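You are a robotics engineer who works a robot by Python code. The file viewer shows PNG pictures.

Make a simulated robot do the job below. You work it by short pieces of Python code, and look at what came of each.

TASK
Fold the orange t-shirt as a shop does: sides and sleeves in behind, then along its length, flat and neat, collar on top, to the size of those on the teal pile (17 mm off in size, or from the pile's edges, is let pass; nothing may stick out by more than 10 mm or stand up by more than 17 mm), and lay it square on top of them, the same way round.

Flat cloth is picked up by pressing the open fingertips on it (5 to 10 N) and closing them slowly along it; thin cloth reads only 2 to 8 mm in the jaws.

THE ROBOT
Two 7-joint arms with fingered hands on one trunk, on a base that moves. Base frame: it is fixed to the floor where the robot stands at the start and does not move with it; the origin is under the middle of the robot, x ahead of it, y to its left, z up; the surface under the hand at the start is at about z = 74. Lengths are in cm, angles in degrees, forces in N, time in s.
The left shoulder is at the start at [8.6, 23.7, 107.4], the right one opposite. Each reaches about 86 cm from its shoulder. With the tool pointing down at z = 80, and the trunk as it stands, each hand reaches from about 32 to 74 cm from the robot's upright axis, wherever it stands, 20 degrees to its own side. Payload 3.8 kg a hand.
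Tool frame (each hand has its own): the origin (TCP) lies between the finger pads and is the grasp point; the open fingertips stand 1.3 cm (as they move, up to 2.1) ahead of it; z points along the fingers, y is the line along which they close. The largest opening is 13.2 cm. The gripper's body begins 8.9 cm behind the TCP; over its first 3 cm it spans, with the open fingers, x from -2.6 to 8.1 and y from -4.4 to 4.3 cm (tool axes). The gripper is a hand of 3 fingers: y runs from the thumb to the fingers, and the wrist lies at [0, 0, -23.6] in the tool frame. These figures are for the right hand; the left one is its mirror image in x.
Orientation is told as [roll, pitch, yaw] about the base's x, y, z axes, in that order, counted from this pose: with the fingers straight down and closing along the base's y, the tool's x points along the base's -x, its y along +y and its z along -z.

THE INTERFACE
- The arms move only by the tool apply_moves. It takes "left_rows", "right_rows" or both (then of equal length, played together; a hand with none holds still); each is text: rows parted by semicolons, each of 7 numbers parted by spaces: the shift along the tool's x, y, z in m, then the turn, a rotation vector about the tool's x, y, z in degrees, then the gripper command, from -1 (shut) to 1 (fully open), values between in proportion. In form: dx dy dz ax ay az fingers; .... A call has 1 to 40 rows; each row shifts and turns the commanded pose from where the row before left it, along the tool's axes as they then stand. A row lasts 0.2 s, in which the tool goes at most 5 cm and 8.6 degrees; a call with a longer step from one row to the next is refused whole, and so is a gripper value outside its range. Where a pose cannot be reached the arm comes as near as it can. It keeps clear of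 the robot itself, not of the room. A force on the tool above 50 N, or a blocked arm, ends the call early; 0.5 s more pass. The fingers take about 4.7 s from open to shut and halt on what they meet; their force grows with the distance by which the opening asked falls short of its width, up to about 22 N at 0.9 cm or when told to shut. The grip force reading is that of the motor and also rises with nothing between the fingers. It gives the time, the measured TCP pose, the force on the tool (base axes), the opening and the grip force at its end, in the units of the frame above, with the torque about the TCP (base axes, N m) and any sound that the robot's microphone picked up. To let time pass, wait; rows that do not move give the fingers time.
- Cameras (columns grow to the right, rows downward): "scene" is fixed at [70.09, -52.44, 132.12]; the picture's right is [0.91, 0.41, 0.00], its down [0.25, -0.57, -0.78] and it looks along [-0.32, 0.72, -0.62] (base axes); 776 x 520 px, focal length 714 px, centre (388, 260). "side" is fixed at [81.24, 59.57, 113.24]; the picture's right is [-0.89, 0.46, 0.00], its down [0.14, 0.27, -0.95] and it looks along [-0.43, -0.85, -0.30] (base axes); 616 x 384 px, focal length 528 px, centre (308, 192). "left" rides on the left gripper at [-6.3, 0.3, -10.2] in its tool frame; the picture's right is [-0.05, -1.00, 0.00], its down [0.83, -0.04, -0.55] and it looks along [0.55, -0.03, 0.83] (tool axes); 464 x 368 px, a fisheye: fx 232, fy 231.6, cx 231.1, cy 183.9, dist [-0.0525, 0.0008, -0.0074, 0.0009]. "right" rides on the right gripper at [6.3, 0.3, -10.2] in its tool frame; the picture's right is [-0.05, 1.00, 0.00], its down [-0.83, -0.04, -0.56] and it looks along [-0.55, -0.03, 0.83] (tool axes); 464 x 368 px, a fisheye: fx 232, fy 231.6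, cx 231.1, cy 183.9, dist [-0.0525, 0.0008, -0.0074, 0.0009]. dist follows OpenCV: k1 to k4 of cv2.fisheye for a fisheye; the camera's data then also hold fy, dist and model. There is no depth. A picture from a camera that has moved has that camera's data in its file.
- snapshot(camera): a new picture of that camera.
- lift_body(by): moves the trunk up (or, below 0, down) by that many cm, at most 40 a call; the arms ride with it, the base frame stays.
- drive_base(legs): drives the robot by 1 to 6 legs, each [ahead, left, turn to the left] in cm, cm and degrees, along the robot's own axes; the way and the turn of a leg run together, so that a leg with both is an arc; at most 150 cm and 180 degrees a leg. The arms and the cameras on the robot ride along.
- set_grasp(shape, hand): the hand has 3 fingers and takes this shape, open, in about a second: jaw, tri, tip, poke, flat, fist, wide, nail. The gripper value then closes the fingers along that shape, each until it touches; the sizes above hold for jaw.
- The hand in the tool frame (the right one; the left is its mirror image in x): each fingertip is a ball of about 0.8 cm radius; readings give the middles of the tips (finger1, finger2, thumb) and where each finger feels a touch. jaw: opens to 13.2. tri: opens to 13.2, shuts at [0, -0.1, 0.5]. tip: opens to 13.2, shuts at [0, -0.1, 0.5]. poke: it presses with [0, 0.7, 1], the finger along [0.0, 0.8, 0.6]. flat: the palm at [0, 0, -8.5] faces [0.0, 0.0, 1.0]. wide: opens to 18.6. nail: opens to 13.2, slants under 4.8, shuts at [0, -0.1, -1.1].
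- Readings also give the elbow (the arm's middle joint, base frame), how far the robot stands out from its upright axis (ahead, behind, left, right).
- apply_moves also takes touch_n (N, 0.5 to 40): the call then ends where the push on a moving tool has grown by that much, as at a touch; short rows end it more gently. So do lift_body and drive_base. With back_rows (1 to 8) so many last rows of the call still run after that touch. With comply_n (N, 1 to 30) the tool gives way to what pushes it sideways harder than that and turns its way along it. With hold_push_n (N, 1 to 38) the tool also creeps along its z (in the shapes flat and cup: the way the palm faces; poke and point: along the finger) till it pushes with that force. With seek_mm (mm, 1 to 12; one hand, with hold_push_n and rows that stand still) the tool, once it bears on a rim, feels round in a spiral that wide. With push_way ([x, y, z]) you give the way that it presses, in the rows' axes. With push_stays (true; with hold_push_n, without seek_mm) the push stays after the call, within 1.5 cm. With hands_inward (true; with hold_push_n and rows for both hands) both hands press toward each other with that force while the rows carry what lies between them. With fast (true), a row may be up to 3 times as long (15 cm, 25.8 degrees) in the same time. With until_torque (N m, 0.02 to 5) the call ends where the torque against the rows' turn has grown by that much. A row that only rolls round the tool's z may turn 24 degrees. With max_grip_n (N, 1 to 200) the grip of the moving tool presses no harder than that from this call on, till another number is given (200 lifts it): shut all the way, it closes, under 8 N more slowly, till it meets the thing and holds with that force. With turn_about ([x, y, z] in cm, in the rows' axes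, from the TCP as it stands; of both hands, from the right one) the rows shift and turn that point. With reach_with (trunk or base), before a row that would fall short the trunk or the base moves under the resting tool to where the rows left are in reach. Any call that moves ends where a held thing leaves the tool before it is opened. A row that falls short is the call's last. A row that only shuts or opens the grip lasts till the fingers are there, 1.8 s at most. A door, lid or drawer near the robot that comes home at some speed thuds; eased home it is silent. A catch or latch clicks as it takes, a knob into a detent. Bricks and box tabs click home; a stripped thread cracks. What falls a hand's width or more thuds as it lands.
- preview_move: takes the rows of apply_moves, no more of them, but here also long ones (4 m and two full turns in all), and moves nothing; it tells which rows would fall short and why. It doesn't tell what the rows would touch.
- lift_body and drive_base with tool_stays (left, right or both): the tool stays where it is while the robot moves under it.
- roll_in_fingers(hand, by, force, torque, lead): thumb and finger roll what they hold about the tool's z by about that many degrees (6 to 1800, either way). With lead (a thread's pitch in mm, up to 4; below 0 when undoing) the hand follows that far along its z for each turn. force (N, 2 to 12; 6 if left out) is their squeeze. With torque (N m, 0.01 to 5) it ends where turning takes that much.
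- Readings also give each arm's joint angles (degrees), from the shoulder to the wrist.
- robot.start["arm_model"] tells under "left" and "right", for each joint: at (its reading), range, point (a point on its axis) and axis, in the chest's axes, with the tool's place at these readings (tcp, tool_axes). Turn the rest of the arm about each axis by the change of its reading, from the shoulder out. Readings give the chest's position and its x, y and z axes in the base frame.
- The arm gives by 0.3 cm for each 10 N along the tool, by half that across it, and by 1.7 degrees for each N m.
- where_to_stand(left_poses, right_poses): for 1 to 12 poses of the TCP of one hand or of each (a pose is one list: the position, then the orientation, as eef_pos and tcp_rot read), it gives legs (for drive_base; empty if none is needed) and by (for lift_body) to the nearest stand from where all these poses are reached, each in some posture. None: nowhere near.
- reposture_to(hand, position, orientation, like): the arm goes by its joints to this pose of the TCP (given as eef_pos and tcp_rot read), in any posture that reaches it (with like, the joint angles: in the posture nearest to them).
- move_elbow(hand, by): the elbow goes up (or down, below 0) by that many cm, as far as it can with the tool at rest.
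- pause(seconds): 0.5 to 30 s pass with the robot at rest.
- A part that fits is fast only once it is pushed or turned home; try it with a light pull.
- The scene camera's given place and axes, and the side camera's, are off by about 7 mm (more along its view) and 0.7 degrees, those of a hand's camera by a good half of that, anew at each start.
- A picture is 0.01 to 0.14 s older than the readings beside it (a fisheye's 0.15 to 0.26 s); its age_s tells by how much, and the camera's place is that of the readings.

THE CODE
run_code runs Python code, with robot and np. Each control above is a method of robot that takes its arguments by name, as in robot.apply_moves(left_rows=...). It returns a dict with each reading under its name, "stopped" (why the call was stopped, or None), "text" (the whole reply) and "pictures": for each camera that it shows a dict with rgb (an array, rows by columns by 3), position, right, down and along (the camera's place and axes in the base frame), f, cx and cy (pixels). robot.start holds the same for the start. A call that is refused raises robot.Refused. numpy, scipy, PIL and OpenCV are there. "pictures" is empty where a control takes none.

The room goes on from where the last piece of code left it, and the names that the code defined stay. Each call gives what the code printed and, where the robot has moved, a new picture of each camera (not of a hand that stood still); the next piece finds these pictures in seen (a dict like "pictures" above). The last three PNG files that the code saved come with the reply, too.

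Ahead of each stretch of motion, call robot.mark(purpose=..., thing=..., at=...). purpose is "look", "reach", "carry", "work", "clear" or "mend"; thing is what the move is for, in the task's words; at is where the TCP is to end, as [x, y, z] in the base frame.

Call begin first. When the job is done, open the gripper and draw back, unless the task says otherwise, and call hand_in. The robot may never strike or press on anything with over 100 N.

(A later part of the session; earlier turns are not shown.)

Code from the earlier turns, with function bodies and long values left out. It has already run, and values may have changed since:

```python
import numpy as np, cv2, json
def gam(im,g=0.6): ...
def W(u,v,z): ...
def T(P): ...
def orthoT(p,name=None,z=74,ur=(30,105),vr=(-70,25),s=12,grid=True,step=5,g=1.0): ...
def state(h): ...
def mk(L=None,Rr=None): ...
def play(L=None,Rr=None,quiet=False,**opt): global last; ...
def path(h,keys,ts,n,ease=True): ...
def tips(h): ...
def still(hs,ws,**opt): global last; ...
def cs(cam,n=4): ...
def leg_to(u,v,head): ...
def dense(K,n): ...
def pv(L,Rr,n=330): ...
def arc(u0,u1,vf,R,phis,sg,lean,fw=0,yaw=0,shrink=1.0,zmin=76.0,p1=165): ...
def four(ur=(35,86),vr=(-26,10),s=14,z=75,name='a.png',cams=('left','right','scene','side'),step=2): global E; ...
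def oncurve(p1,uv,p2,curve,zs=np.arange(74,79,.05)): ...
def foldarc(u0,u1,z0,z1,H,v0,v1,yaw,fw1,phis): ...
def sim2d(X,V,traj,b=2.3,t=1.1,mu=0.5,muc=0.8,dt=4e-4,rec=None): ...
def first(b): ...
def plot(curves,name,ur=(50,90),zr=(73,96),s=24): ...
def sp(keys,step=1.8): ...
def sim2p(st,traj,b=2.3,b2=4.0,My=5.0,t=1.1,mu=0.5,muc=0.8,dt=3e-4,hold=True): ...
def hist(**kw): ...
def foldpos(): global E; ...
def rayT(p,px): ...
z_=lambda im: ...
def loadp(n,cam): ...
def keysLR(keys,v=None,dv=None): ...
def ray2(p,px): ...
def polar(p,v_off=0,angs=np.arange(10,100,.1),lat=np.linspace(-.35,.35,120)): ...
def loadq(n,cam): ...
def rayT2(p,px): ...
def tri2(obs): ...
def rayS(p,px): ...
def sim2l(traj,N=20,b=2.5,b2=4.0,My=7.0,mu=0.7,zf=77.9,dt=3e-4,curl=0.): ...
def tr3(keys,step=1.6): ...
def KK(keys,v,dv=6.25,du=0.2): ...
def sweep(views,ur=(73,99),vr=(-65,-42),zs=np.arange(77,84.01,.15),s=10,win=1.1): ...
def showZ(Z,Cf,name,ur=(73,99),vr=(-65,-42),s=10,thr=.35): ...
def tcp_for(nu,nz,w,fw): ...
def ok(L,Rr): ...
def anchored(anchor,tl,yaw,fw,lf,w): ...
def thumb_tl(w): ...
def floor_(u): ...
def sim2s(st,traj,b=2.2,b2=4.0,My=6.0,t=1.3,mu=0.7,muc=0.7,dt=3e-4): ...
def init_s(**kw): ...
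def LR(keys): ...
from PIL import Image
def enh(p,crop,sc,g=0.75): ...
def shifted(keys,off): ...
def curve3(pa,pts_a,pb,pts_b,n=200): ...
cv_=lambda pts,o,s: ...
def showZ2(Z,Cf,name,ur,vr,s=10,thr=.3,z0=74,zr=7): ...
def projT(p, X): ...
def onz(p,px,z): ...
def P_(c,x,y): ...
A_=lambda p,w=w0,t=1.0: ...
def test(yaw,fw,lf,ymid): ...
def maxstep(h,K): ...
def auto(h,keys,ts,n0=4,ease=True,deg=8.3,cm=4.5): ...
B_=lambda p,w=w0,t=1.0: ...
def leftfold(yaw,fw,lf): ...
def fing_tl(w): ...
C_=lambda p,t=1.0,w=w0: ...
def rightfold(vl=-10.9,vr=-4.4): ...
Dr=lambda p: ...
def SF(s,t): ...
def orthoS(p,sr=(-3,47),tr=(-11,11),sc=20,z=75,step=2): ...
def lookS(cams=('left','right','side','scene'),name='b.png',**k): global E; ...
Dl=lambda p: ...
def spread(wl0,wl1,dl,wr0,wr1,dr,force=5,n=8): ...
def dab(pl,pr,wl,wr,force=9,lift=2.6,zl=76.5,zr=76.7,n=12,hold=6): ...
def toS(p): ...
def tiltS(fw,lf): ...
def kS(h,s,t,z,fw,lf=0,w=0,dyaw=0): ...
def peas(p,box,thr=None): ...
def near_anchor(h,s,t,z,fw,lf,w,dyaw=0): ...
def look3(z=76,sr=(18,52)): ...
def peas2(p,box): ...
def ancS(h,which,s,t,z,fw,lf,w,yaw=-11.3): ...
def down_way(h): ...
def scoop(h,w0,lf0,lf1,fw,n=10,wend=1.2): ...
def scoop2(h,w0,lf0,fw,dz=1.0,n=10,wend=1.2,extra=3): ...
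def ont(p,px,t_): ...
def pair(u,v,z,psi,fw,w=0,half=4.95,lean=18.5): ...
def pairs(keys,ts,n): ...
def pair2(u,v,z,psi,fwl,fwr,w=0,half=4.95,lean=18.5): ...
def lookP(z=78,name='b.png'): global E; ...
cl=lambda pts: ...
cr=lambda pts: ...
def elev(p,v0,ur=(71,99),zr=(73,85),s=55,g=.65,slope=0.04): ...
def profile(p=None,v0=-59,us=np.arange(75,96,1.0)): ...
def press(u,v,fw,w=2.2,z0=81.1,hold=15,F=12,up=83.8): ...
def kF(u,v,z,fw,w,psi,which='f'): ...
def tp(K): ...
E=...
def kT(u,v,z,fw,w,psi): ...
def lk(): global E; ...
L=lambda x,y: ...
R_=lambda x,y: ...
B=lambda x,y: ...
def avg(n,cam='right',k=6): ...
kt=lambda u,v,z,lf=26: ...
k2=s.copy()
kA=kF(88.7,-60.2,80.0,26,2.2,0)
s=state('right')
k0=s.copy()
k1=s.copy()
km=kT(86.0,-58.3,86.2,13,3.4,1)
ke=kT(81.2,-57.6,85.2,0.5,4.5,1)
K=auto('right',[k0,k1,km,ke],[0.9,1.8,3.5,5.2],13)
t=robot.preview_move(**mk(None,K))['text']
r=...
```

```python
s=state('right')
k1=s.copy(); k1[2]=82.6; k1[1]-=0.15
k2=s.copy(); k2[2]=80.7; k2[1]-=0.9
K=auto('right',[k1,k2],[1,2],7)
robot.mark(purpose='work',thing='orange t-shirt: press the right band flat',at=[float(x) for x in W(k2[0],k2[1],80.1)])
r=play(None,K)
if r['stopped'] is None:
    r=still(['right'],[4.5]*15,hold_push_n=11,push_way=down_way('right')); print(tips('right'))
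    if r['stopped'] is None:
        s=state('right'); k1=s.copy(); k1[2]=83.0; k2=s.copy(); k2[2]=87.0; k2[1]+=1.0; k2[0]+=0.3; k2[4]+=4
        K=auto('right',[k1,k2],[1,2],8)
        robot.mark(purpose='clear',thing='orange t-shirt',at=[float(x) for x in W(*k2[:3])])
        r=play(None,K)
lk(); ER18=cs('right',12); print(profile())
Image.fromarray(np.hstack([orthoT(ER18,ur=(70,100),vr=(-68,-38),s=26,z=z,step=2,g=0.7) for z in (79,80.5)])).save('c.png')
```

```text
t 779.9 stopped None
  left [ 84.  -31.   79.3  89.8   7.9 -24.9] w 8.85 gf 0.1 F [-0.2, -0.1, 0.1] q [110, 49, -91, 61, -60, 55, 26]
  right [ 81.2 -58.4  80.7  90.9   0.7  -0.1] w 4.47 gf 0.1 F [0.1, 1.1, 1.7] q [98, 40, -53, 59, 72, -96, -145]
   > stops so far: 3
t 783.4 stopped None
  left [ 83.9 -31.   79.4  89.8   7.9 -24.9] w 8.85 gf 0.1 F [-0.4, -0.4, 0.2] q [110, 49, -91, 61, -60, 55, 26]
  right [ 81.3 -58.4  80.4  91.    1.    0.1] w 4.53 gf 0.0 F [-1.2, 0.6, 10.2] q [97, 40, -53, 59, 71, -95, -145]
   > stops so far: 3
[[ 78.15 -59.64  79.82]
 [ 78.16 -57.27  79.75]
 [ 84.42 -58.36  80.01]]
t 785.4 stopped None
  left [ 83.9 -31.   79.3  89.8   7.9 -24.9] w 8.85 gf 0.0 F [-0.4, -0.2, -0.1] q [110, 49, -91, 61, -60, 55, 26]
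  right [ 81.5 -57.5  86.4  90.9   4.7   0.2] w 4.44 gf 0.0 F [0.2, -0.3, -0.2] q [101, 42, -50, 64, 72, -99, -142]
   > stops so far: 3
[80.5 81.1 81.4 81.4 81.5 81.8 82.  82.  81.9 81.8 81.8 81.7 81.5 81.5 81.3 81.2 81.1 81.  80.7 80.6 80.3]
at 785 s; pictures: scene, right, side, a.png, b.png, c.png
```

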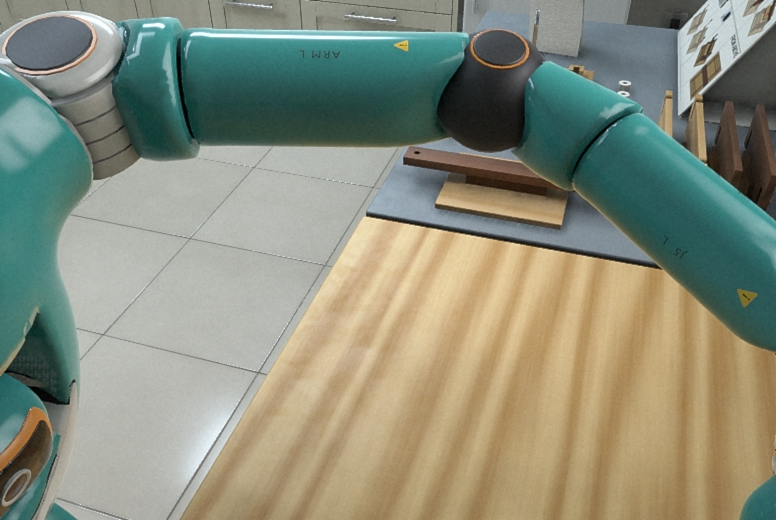

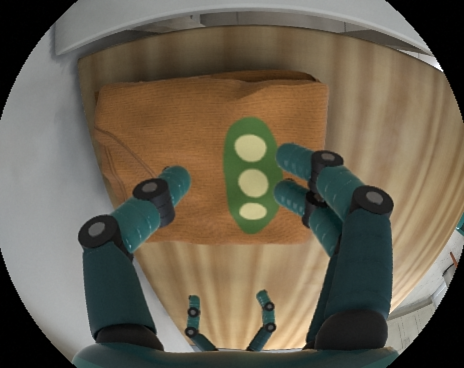

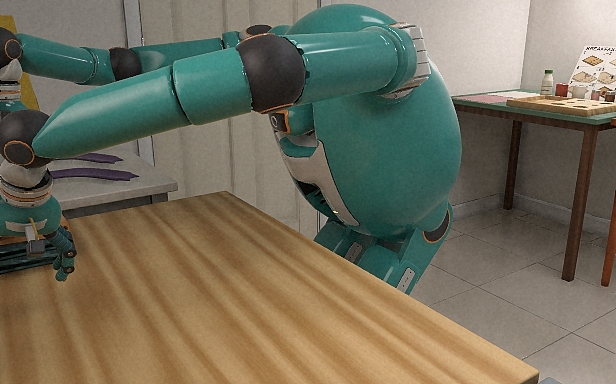

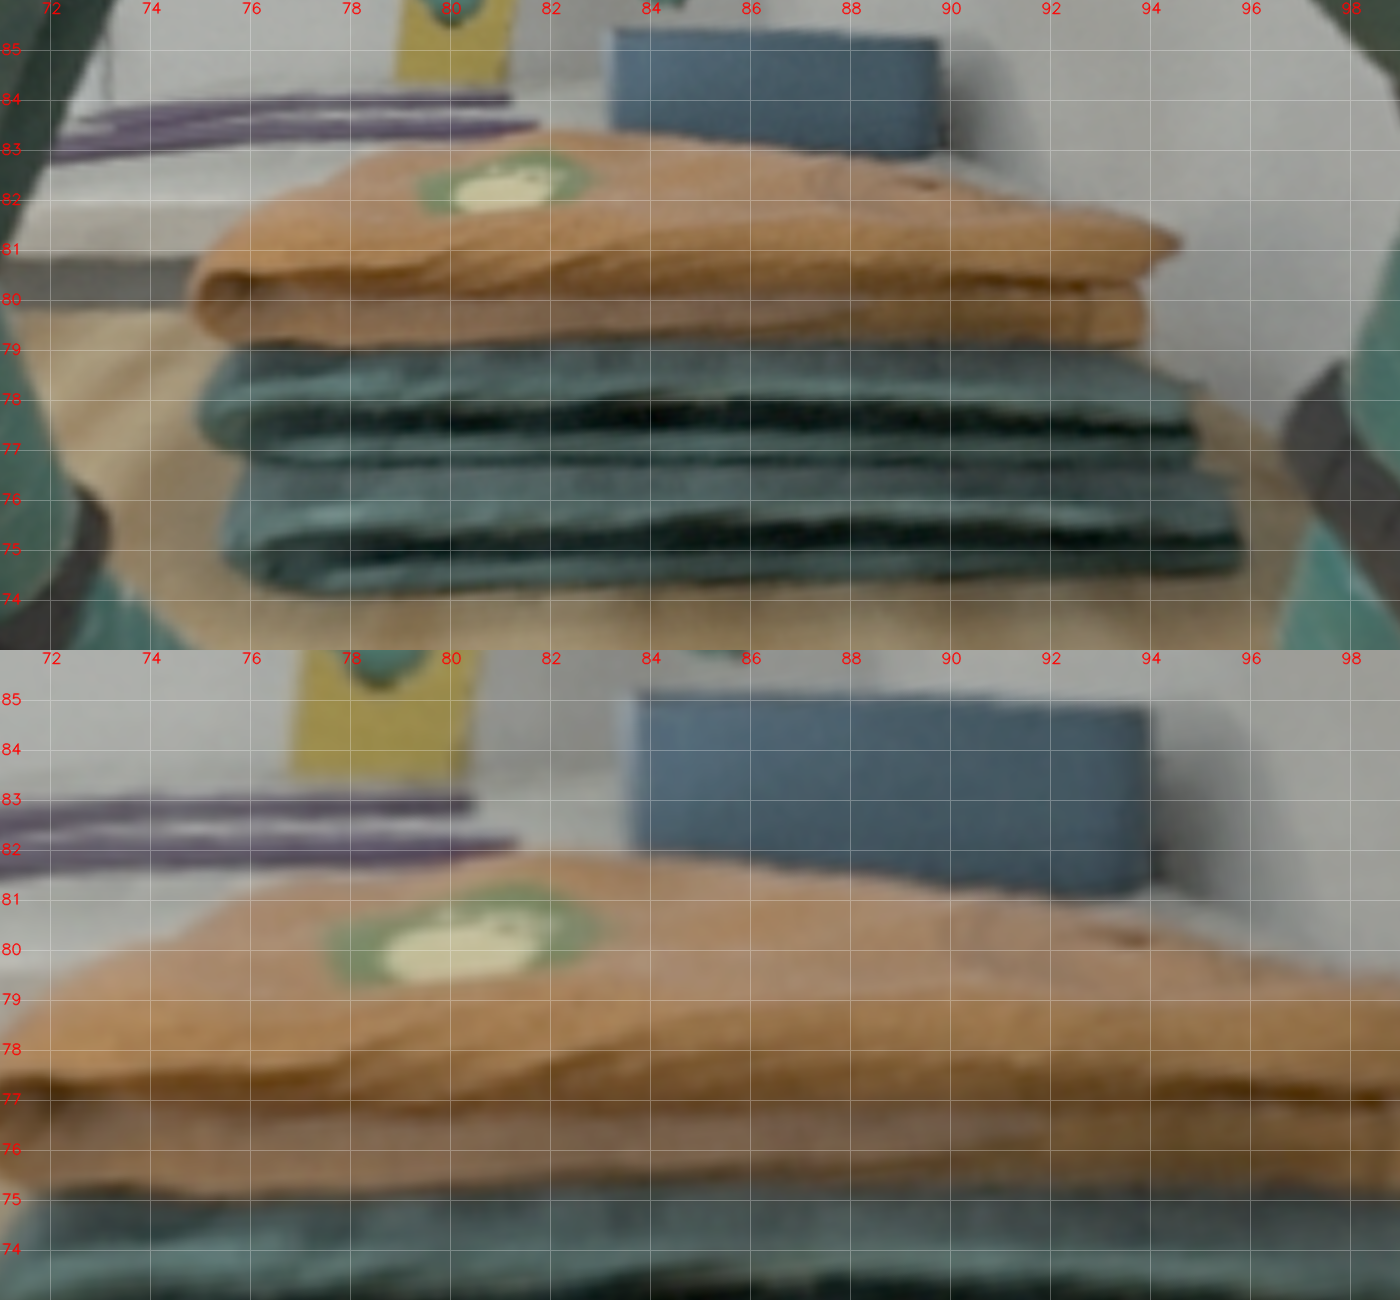

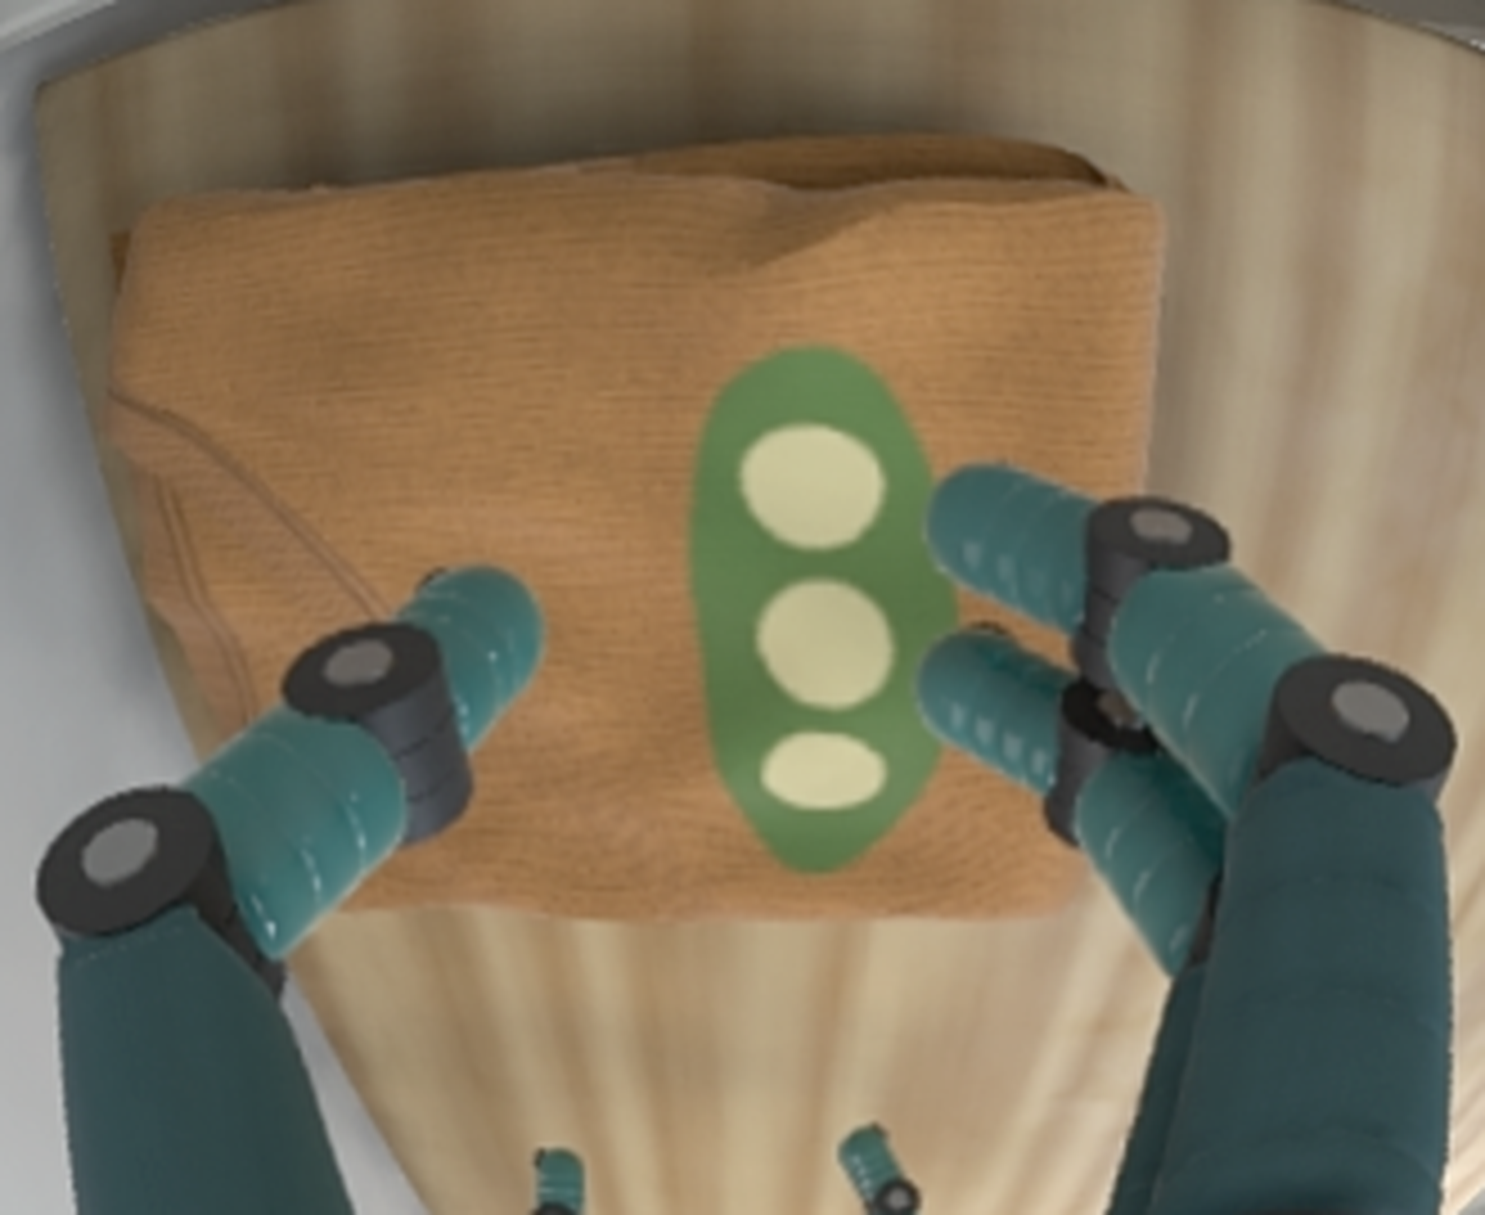

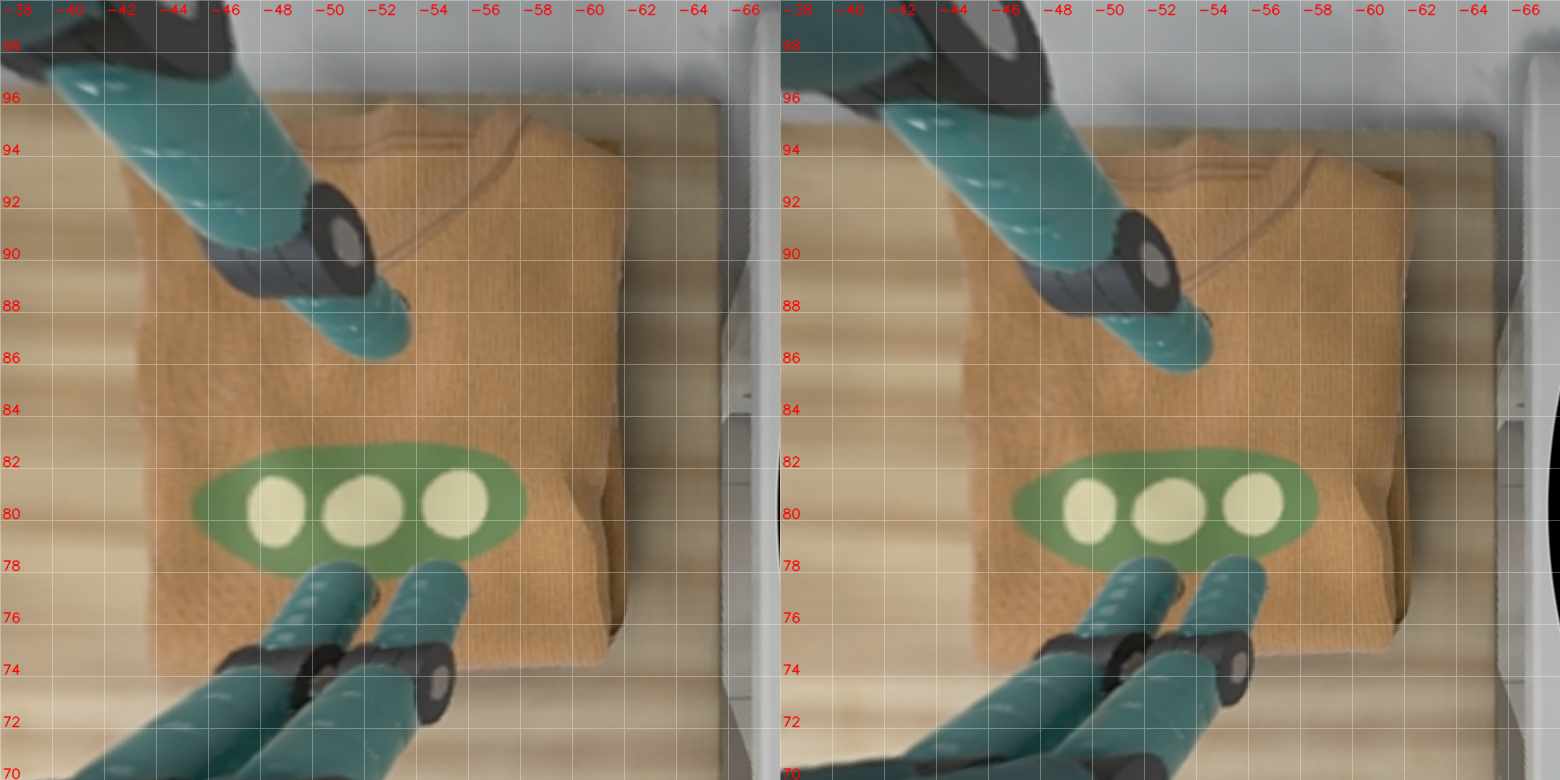

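```python
sL=state('left'); sR=state('right')
kL=[np.array([82.5,-30.5,85.5,90,10,-22,11]),np.array([71.0,-33.0,97.0,90,16,-8,13.2])]
kR=[np.array([79.0,-58.0,91.0,91,9,0,8.5]),np.array([69.5,-60.0,98.0,91,17,0,13.2])]
L=path('left',kL,[1,3],16); Rr=path('right',kR,[1.3,3],16)
print(maxstep('left',L),maxstep('right',Rr))
t=robot.preview_move(**mk(L,Rr))['text']; print(t[:200])
if 'every row' in t:
    robot.mark(purpose='clear',thing='orange t-shirt on the teal pile',at=[float(x) for x in W(*kR[-1][:3])])
    r=play(L,Rr)
    F={c:cs(c,12) for c in ('left','right','side')}
    Image.fromarray(np.hstack([orthoT(F[c],ur=(70,100),vr=(-68,-38),s=26,z=79.6,step=2,g=0.65) for c in ('left','right')])).save('a.png')
    Image.fromarray(np.hstack([cv2.resize(gam(F[c]['rgb'],.8),None,fx=2,fy=2,interpolation=cv2.INTER_CUBIC) for c in ('left','right')])).save('b.png')
    Image.fromarray(np.array(enh(F['side'],(0,170,130,285),8,g=.7))).save('c.png')
```

```text
(np.float64(2.117342578415472), np.float64(2.017419040312968)) (np.float64(1.7910907922362425), np.float64(1.1264127776989812))
every row is in reach
left fingertips at the last pose, as now bent (base frame): [[69.3, -24.4, 94.9], [69.5, -26.8, 95.1], [79.5, -24.3, 98.1]]
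right fingertips at the last pose, as now bent (base f
t 788.9 stopped None
  left [ 71.  -33.   97.   90.1  15.9  -8.3] w 13.2 gf 0.1 F [-0.1, 0.1, 0.2] q [140, 63, -99, 105, -77, 66, 70]
  right [ 69.5 -60.   97.9  90.9  16.9  -0.2] w 13.17 gf 0.0 F [0.1, -0.7, -0.3] q [103, 66, -47, 110, 84, -103, -117]
   > stops so far: 3
at 789 s; pictures: scene, right, left, side, a.png, b.png, c.png
```

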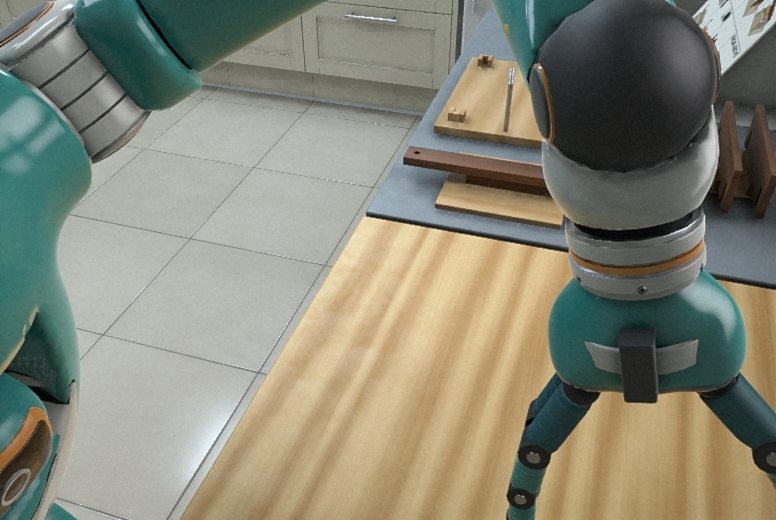

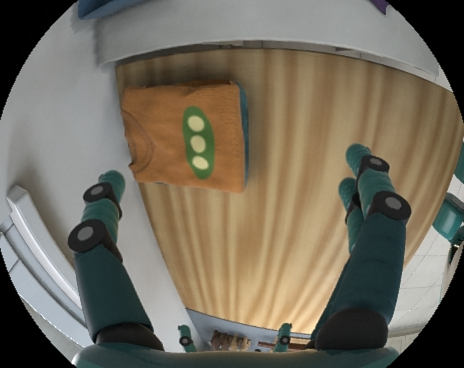

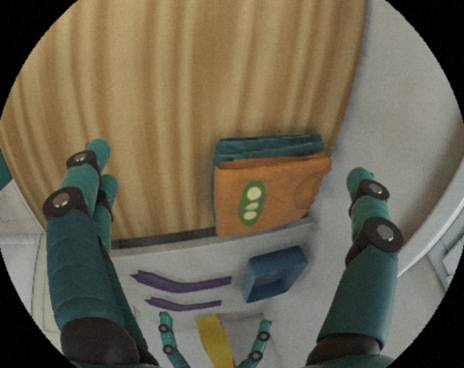

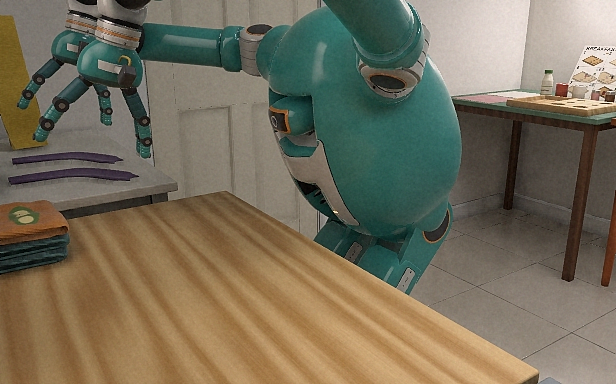

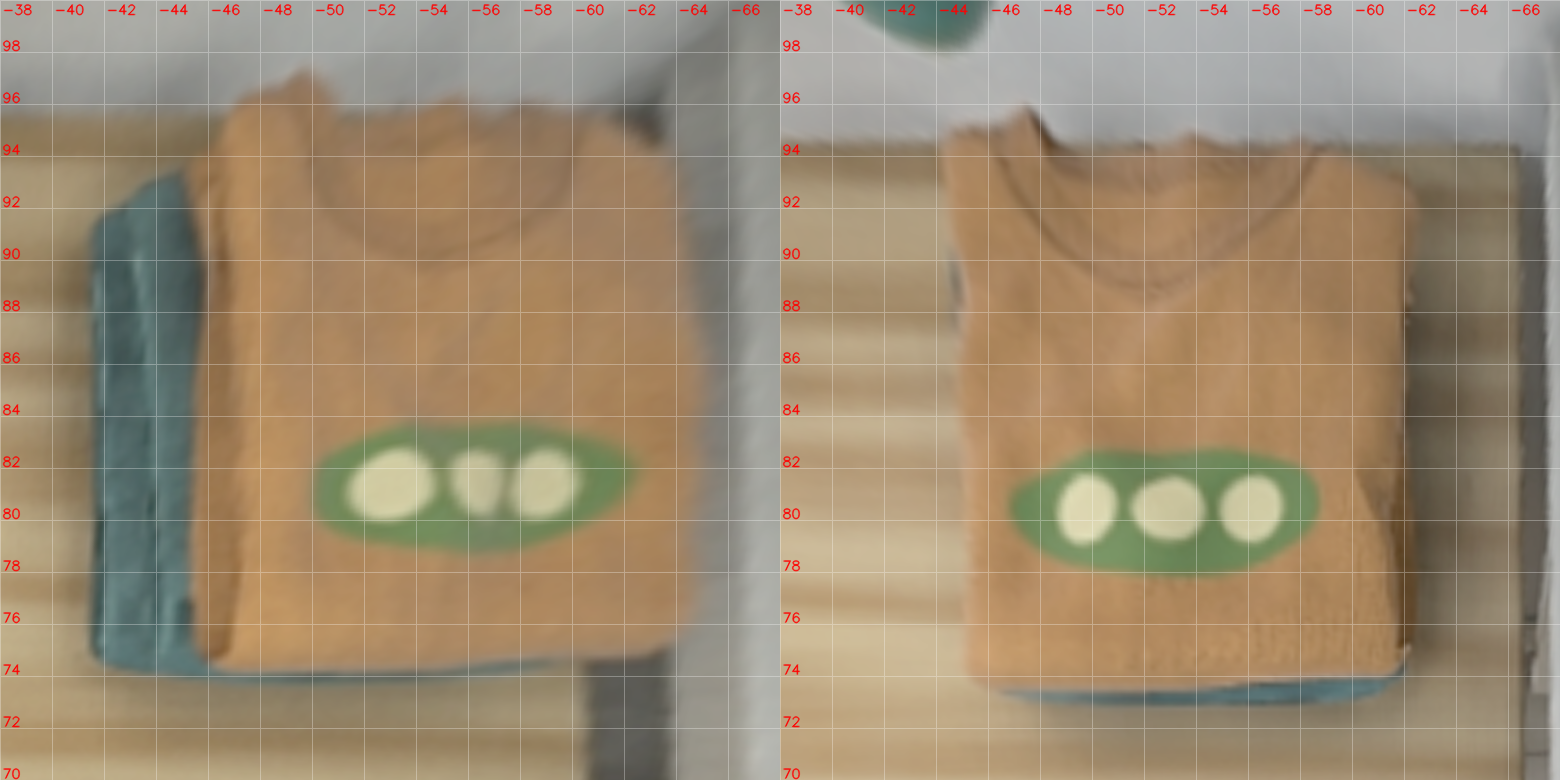

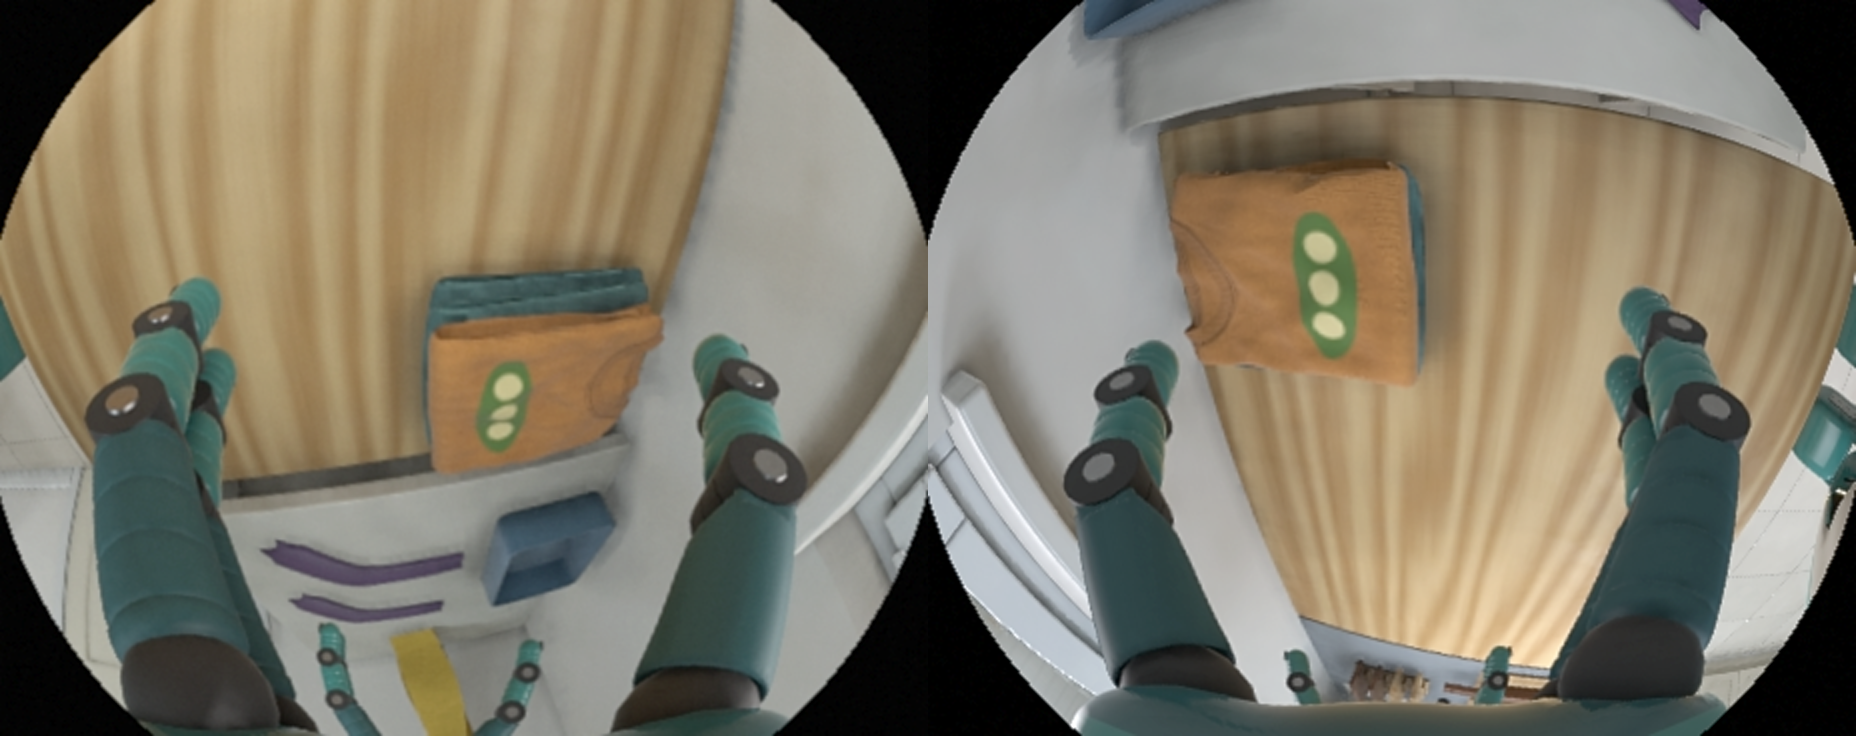

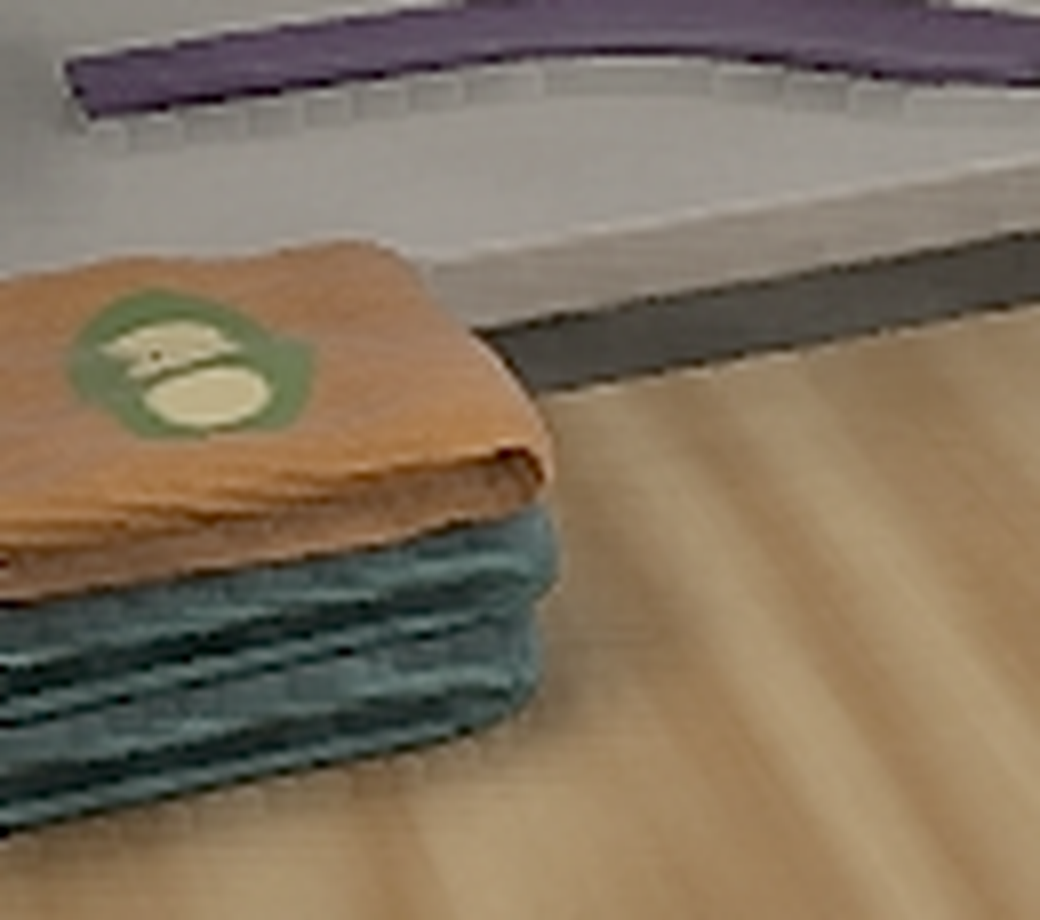

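```python
FL=cs('left',24); FR=cs('right',16); LL=E['left']
print(T(FL['position']),T(FR['position']),T(LL['position']))
Image.fromarray(np.array(enh(FL,(205,122,345,197),12,g=.65))).save('a.png')
Image.fromarray(np.array(enh(LL,(135,190,345,280),8,g=.65))).save('b.png')
Image.fromarray(np.array(enh(FR,(110,70,260,200),10,g=.65))).save('c.png')
```

```text
[ 68.03 -25.34 105.82] [ 66.32 -66.2  107.66] [ 82.51 -21.04  85.88]
at 789 s; pictures: a.png, b.png, c.png
```

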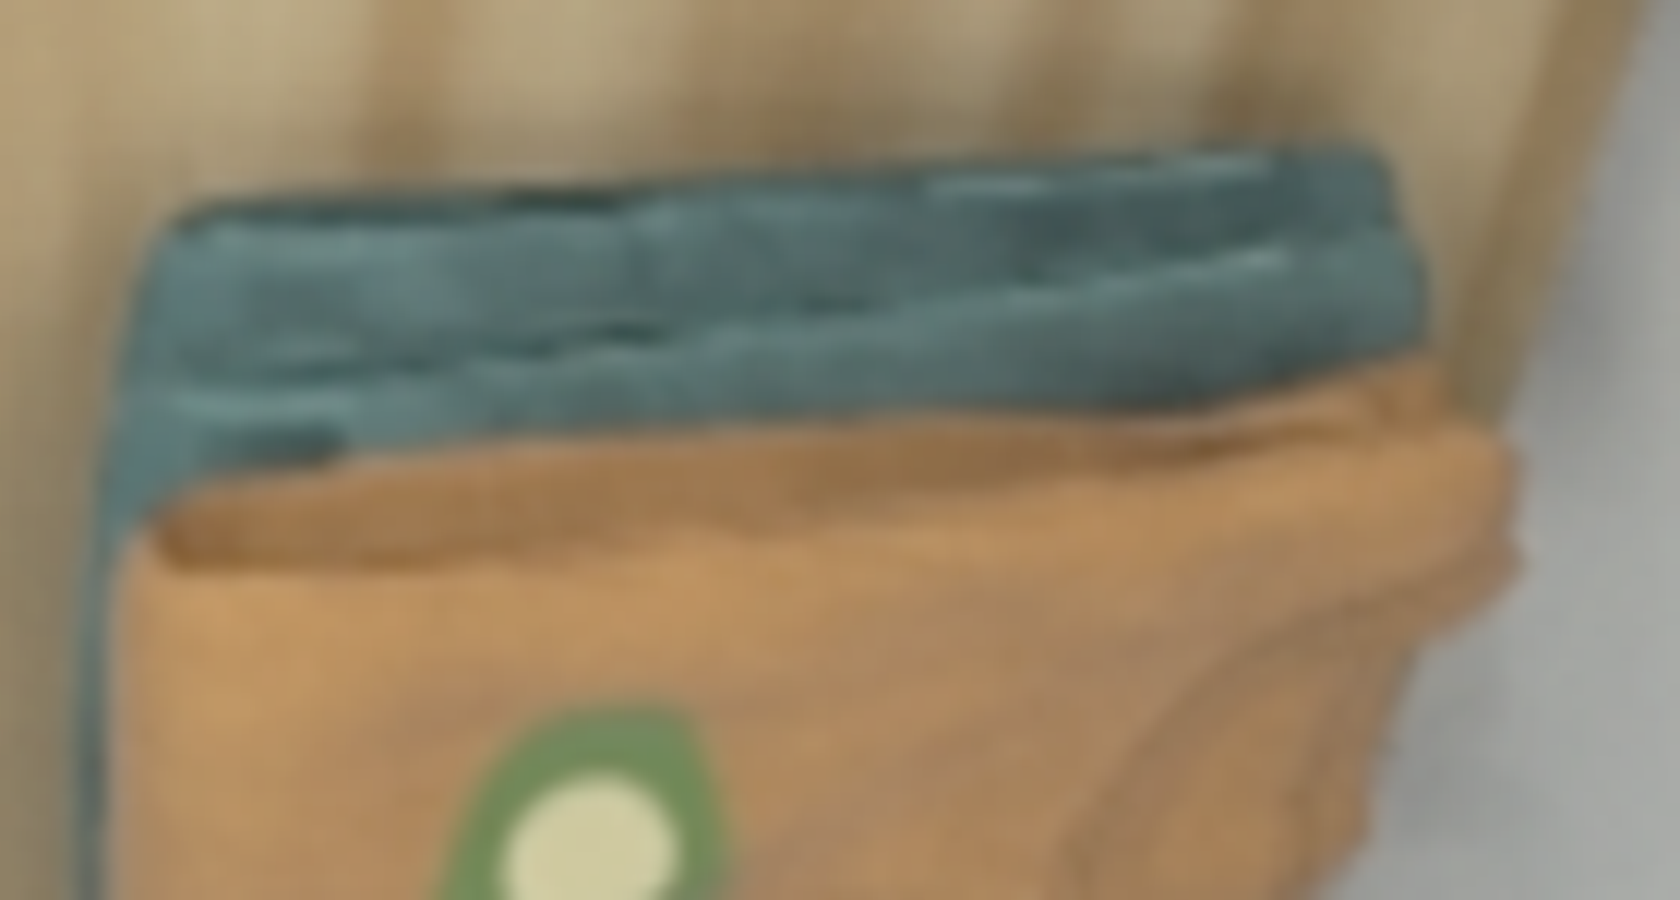

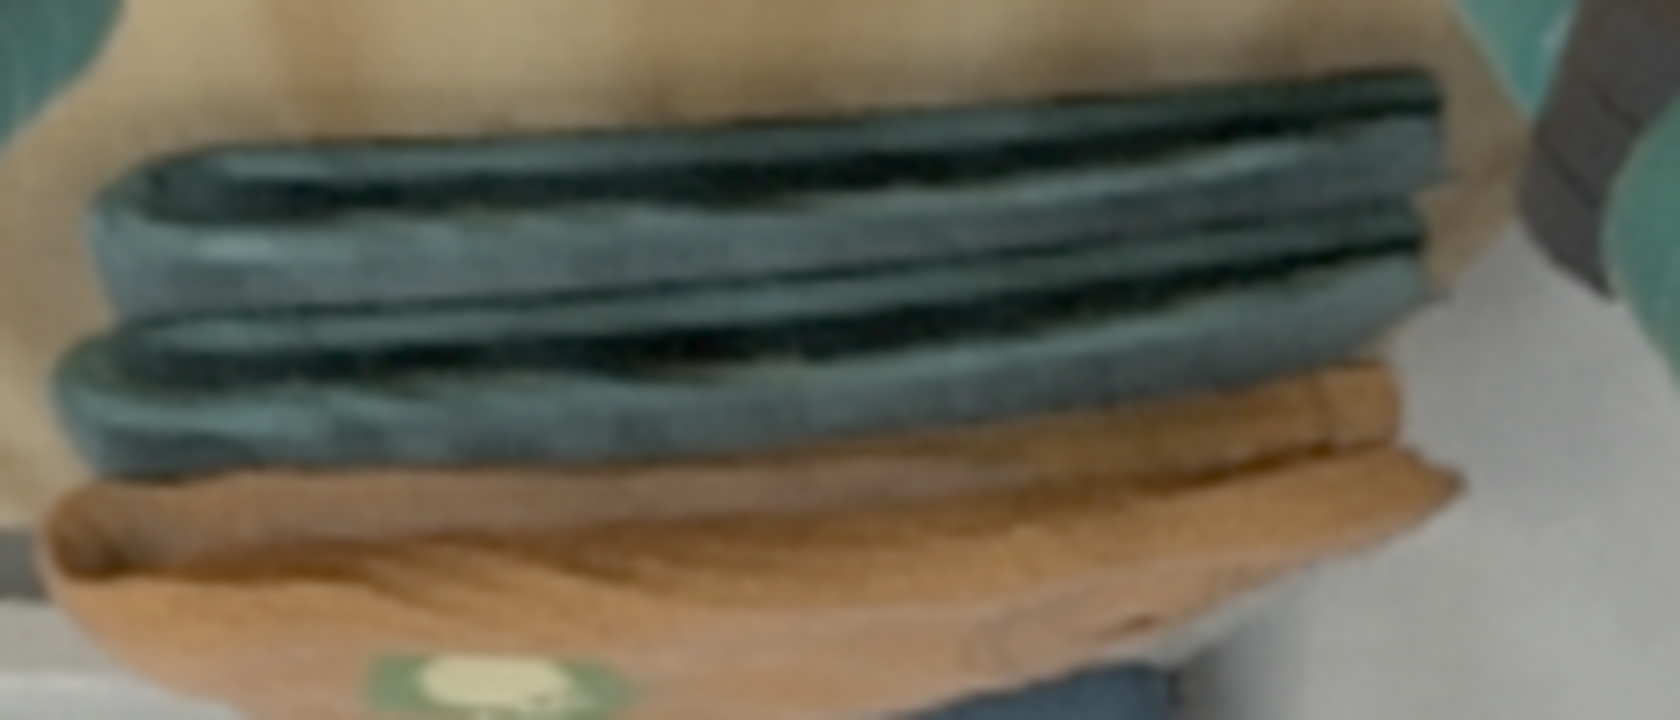

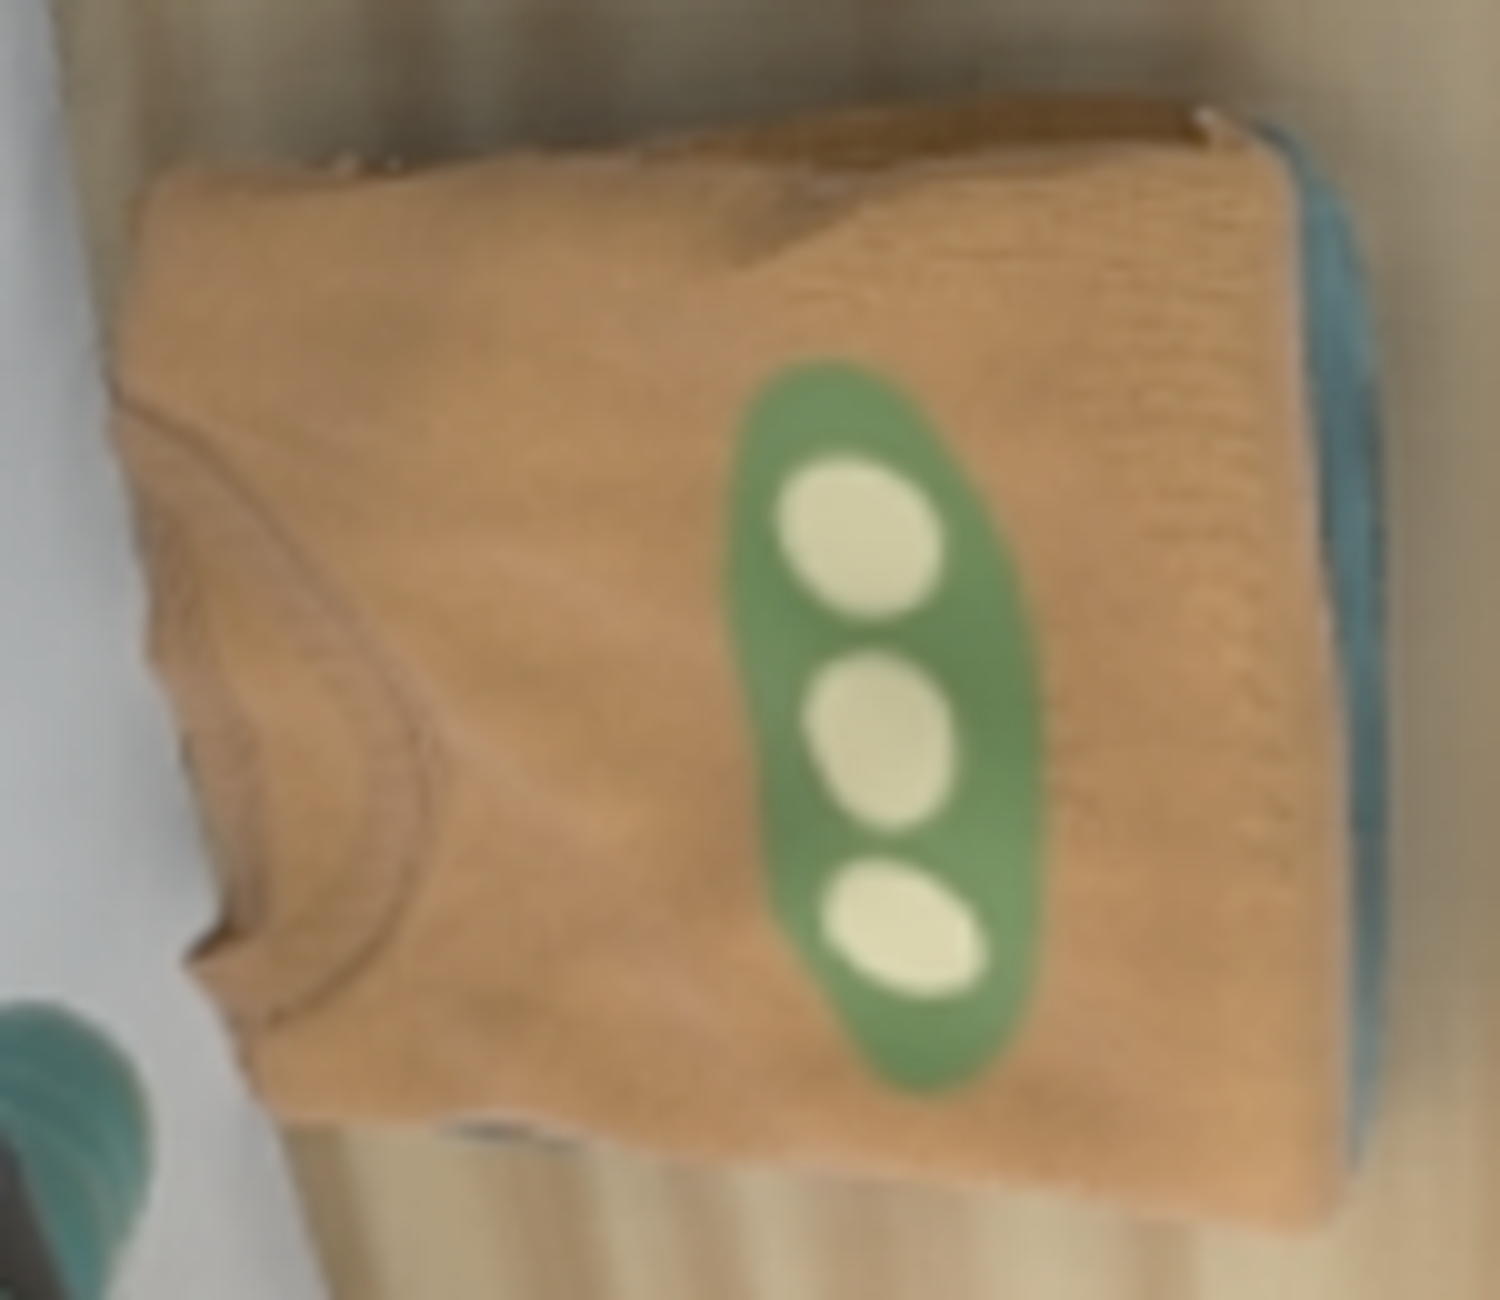

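```python
A_px=lambda p:(p[0]/12+205-.5,p[1]/12+122-.5); B_px=lambda p:(p[0]/8+135-.5,p[1]/8+190-.5)
lines={'teal bottom':([(200,228),(640,215),(1000,188),(1260,165)],[(130,232),(640,215),(1000,190),(1300,140),(1430,118)]),
'teal top':([(200,400),(640,355),(1000,305),(1270,262)],[(80,412),(600,390),(1000,355),(1330,290),(1410,262)]),
'orange lower':([(200,490),(640,440),(1000,415),(1200,412),(1430,360)],[(70,500),(120,495),(600,480),(950,455),(1395,385)]),
'orange upper':([(200,570),(640,535),(1000,490),(1300,440),(1480,430)],[(70,578),(150,582),(600,560),(1000,530),(1420,465)])}
for n,(a,b) in lines.items():
    b=np.array(b,float); xs=np.linspace(b[0,0],b[-1,0],300); bb=np.c_[xs,np.interp(xs,b[:,0],b[:,1])]
    out=[]
    for p in a:
        res=[tri2([(FL,A_px(p)),(LL,B_px(q))]) for q in bb[::2]]
        i=int(np.argmin([r_[1][0] for r_ in res])); out.append((res[i][0].tolist(),res[i][1][0]))
    print(n,out)
print('left collar tip',tri2([(FL,A_px((1525,560))),(LL,B_px((1465,483)))]))
```

```text
teal bottom [([76.2, -44.4, 75.7], 0.16), ([82.2, -44.5, 75.8], 0.01), ([87.8, -44.3, 76.0], 0.0), ([92.5, -44.2, 75.8], 0.02)]
teal top [([75.5, -45.3, 78.1], 0.01), ([81.5, -45.3, 78.1], 0.02), ([86.7, -44.8, 78.3], 0.01), ([91.2, -44.4, 78.2], 0.02)]
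orange lower [([75.3, -45.8, 79.3], 0.01), ([81.1, -45.8, 79.2], 0.0), ([86.4, -45.8, 79.3], 0.02), ([90.0, -46.2, 79.1], 0.0), ([93.9, -45.5, 79.3], 0.0)]
orange upper [([75.0, -46.2, 80.3], 0.01), ([80.8, -46.5, 80.2], 0.0), ([86.0, -46.3, 80.3], 0.01), ([90.8, -45.8, 80.5], 0.03), ([94.3, -46.0, 80.4], 0.0)]
left collar tip (array([ 96.7, -48.9,  80.2]), [0.12, 0.12])
at 789 s; pictures: none, as the robot has not moved
```

Request:
hand_in()

```text
Handed in.
```

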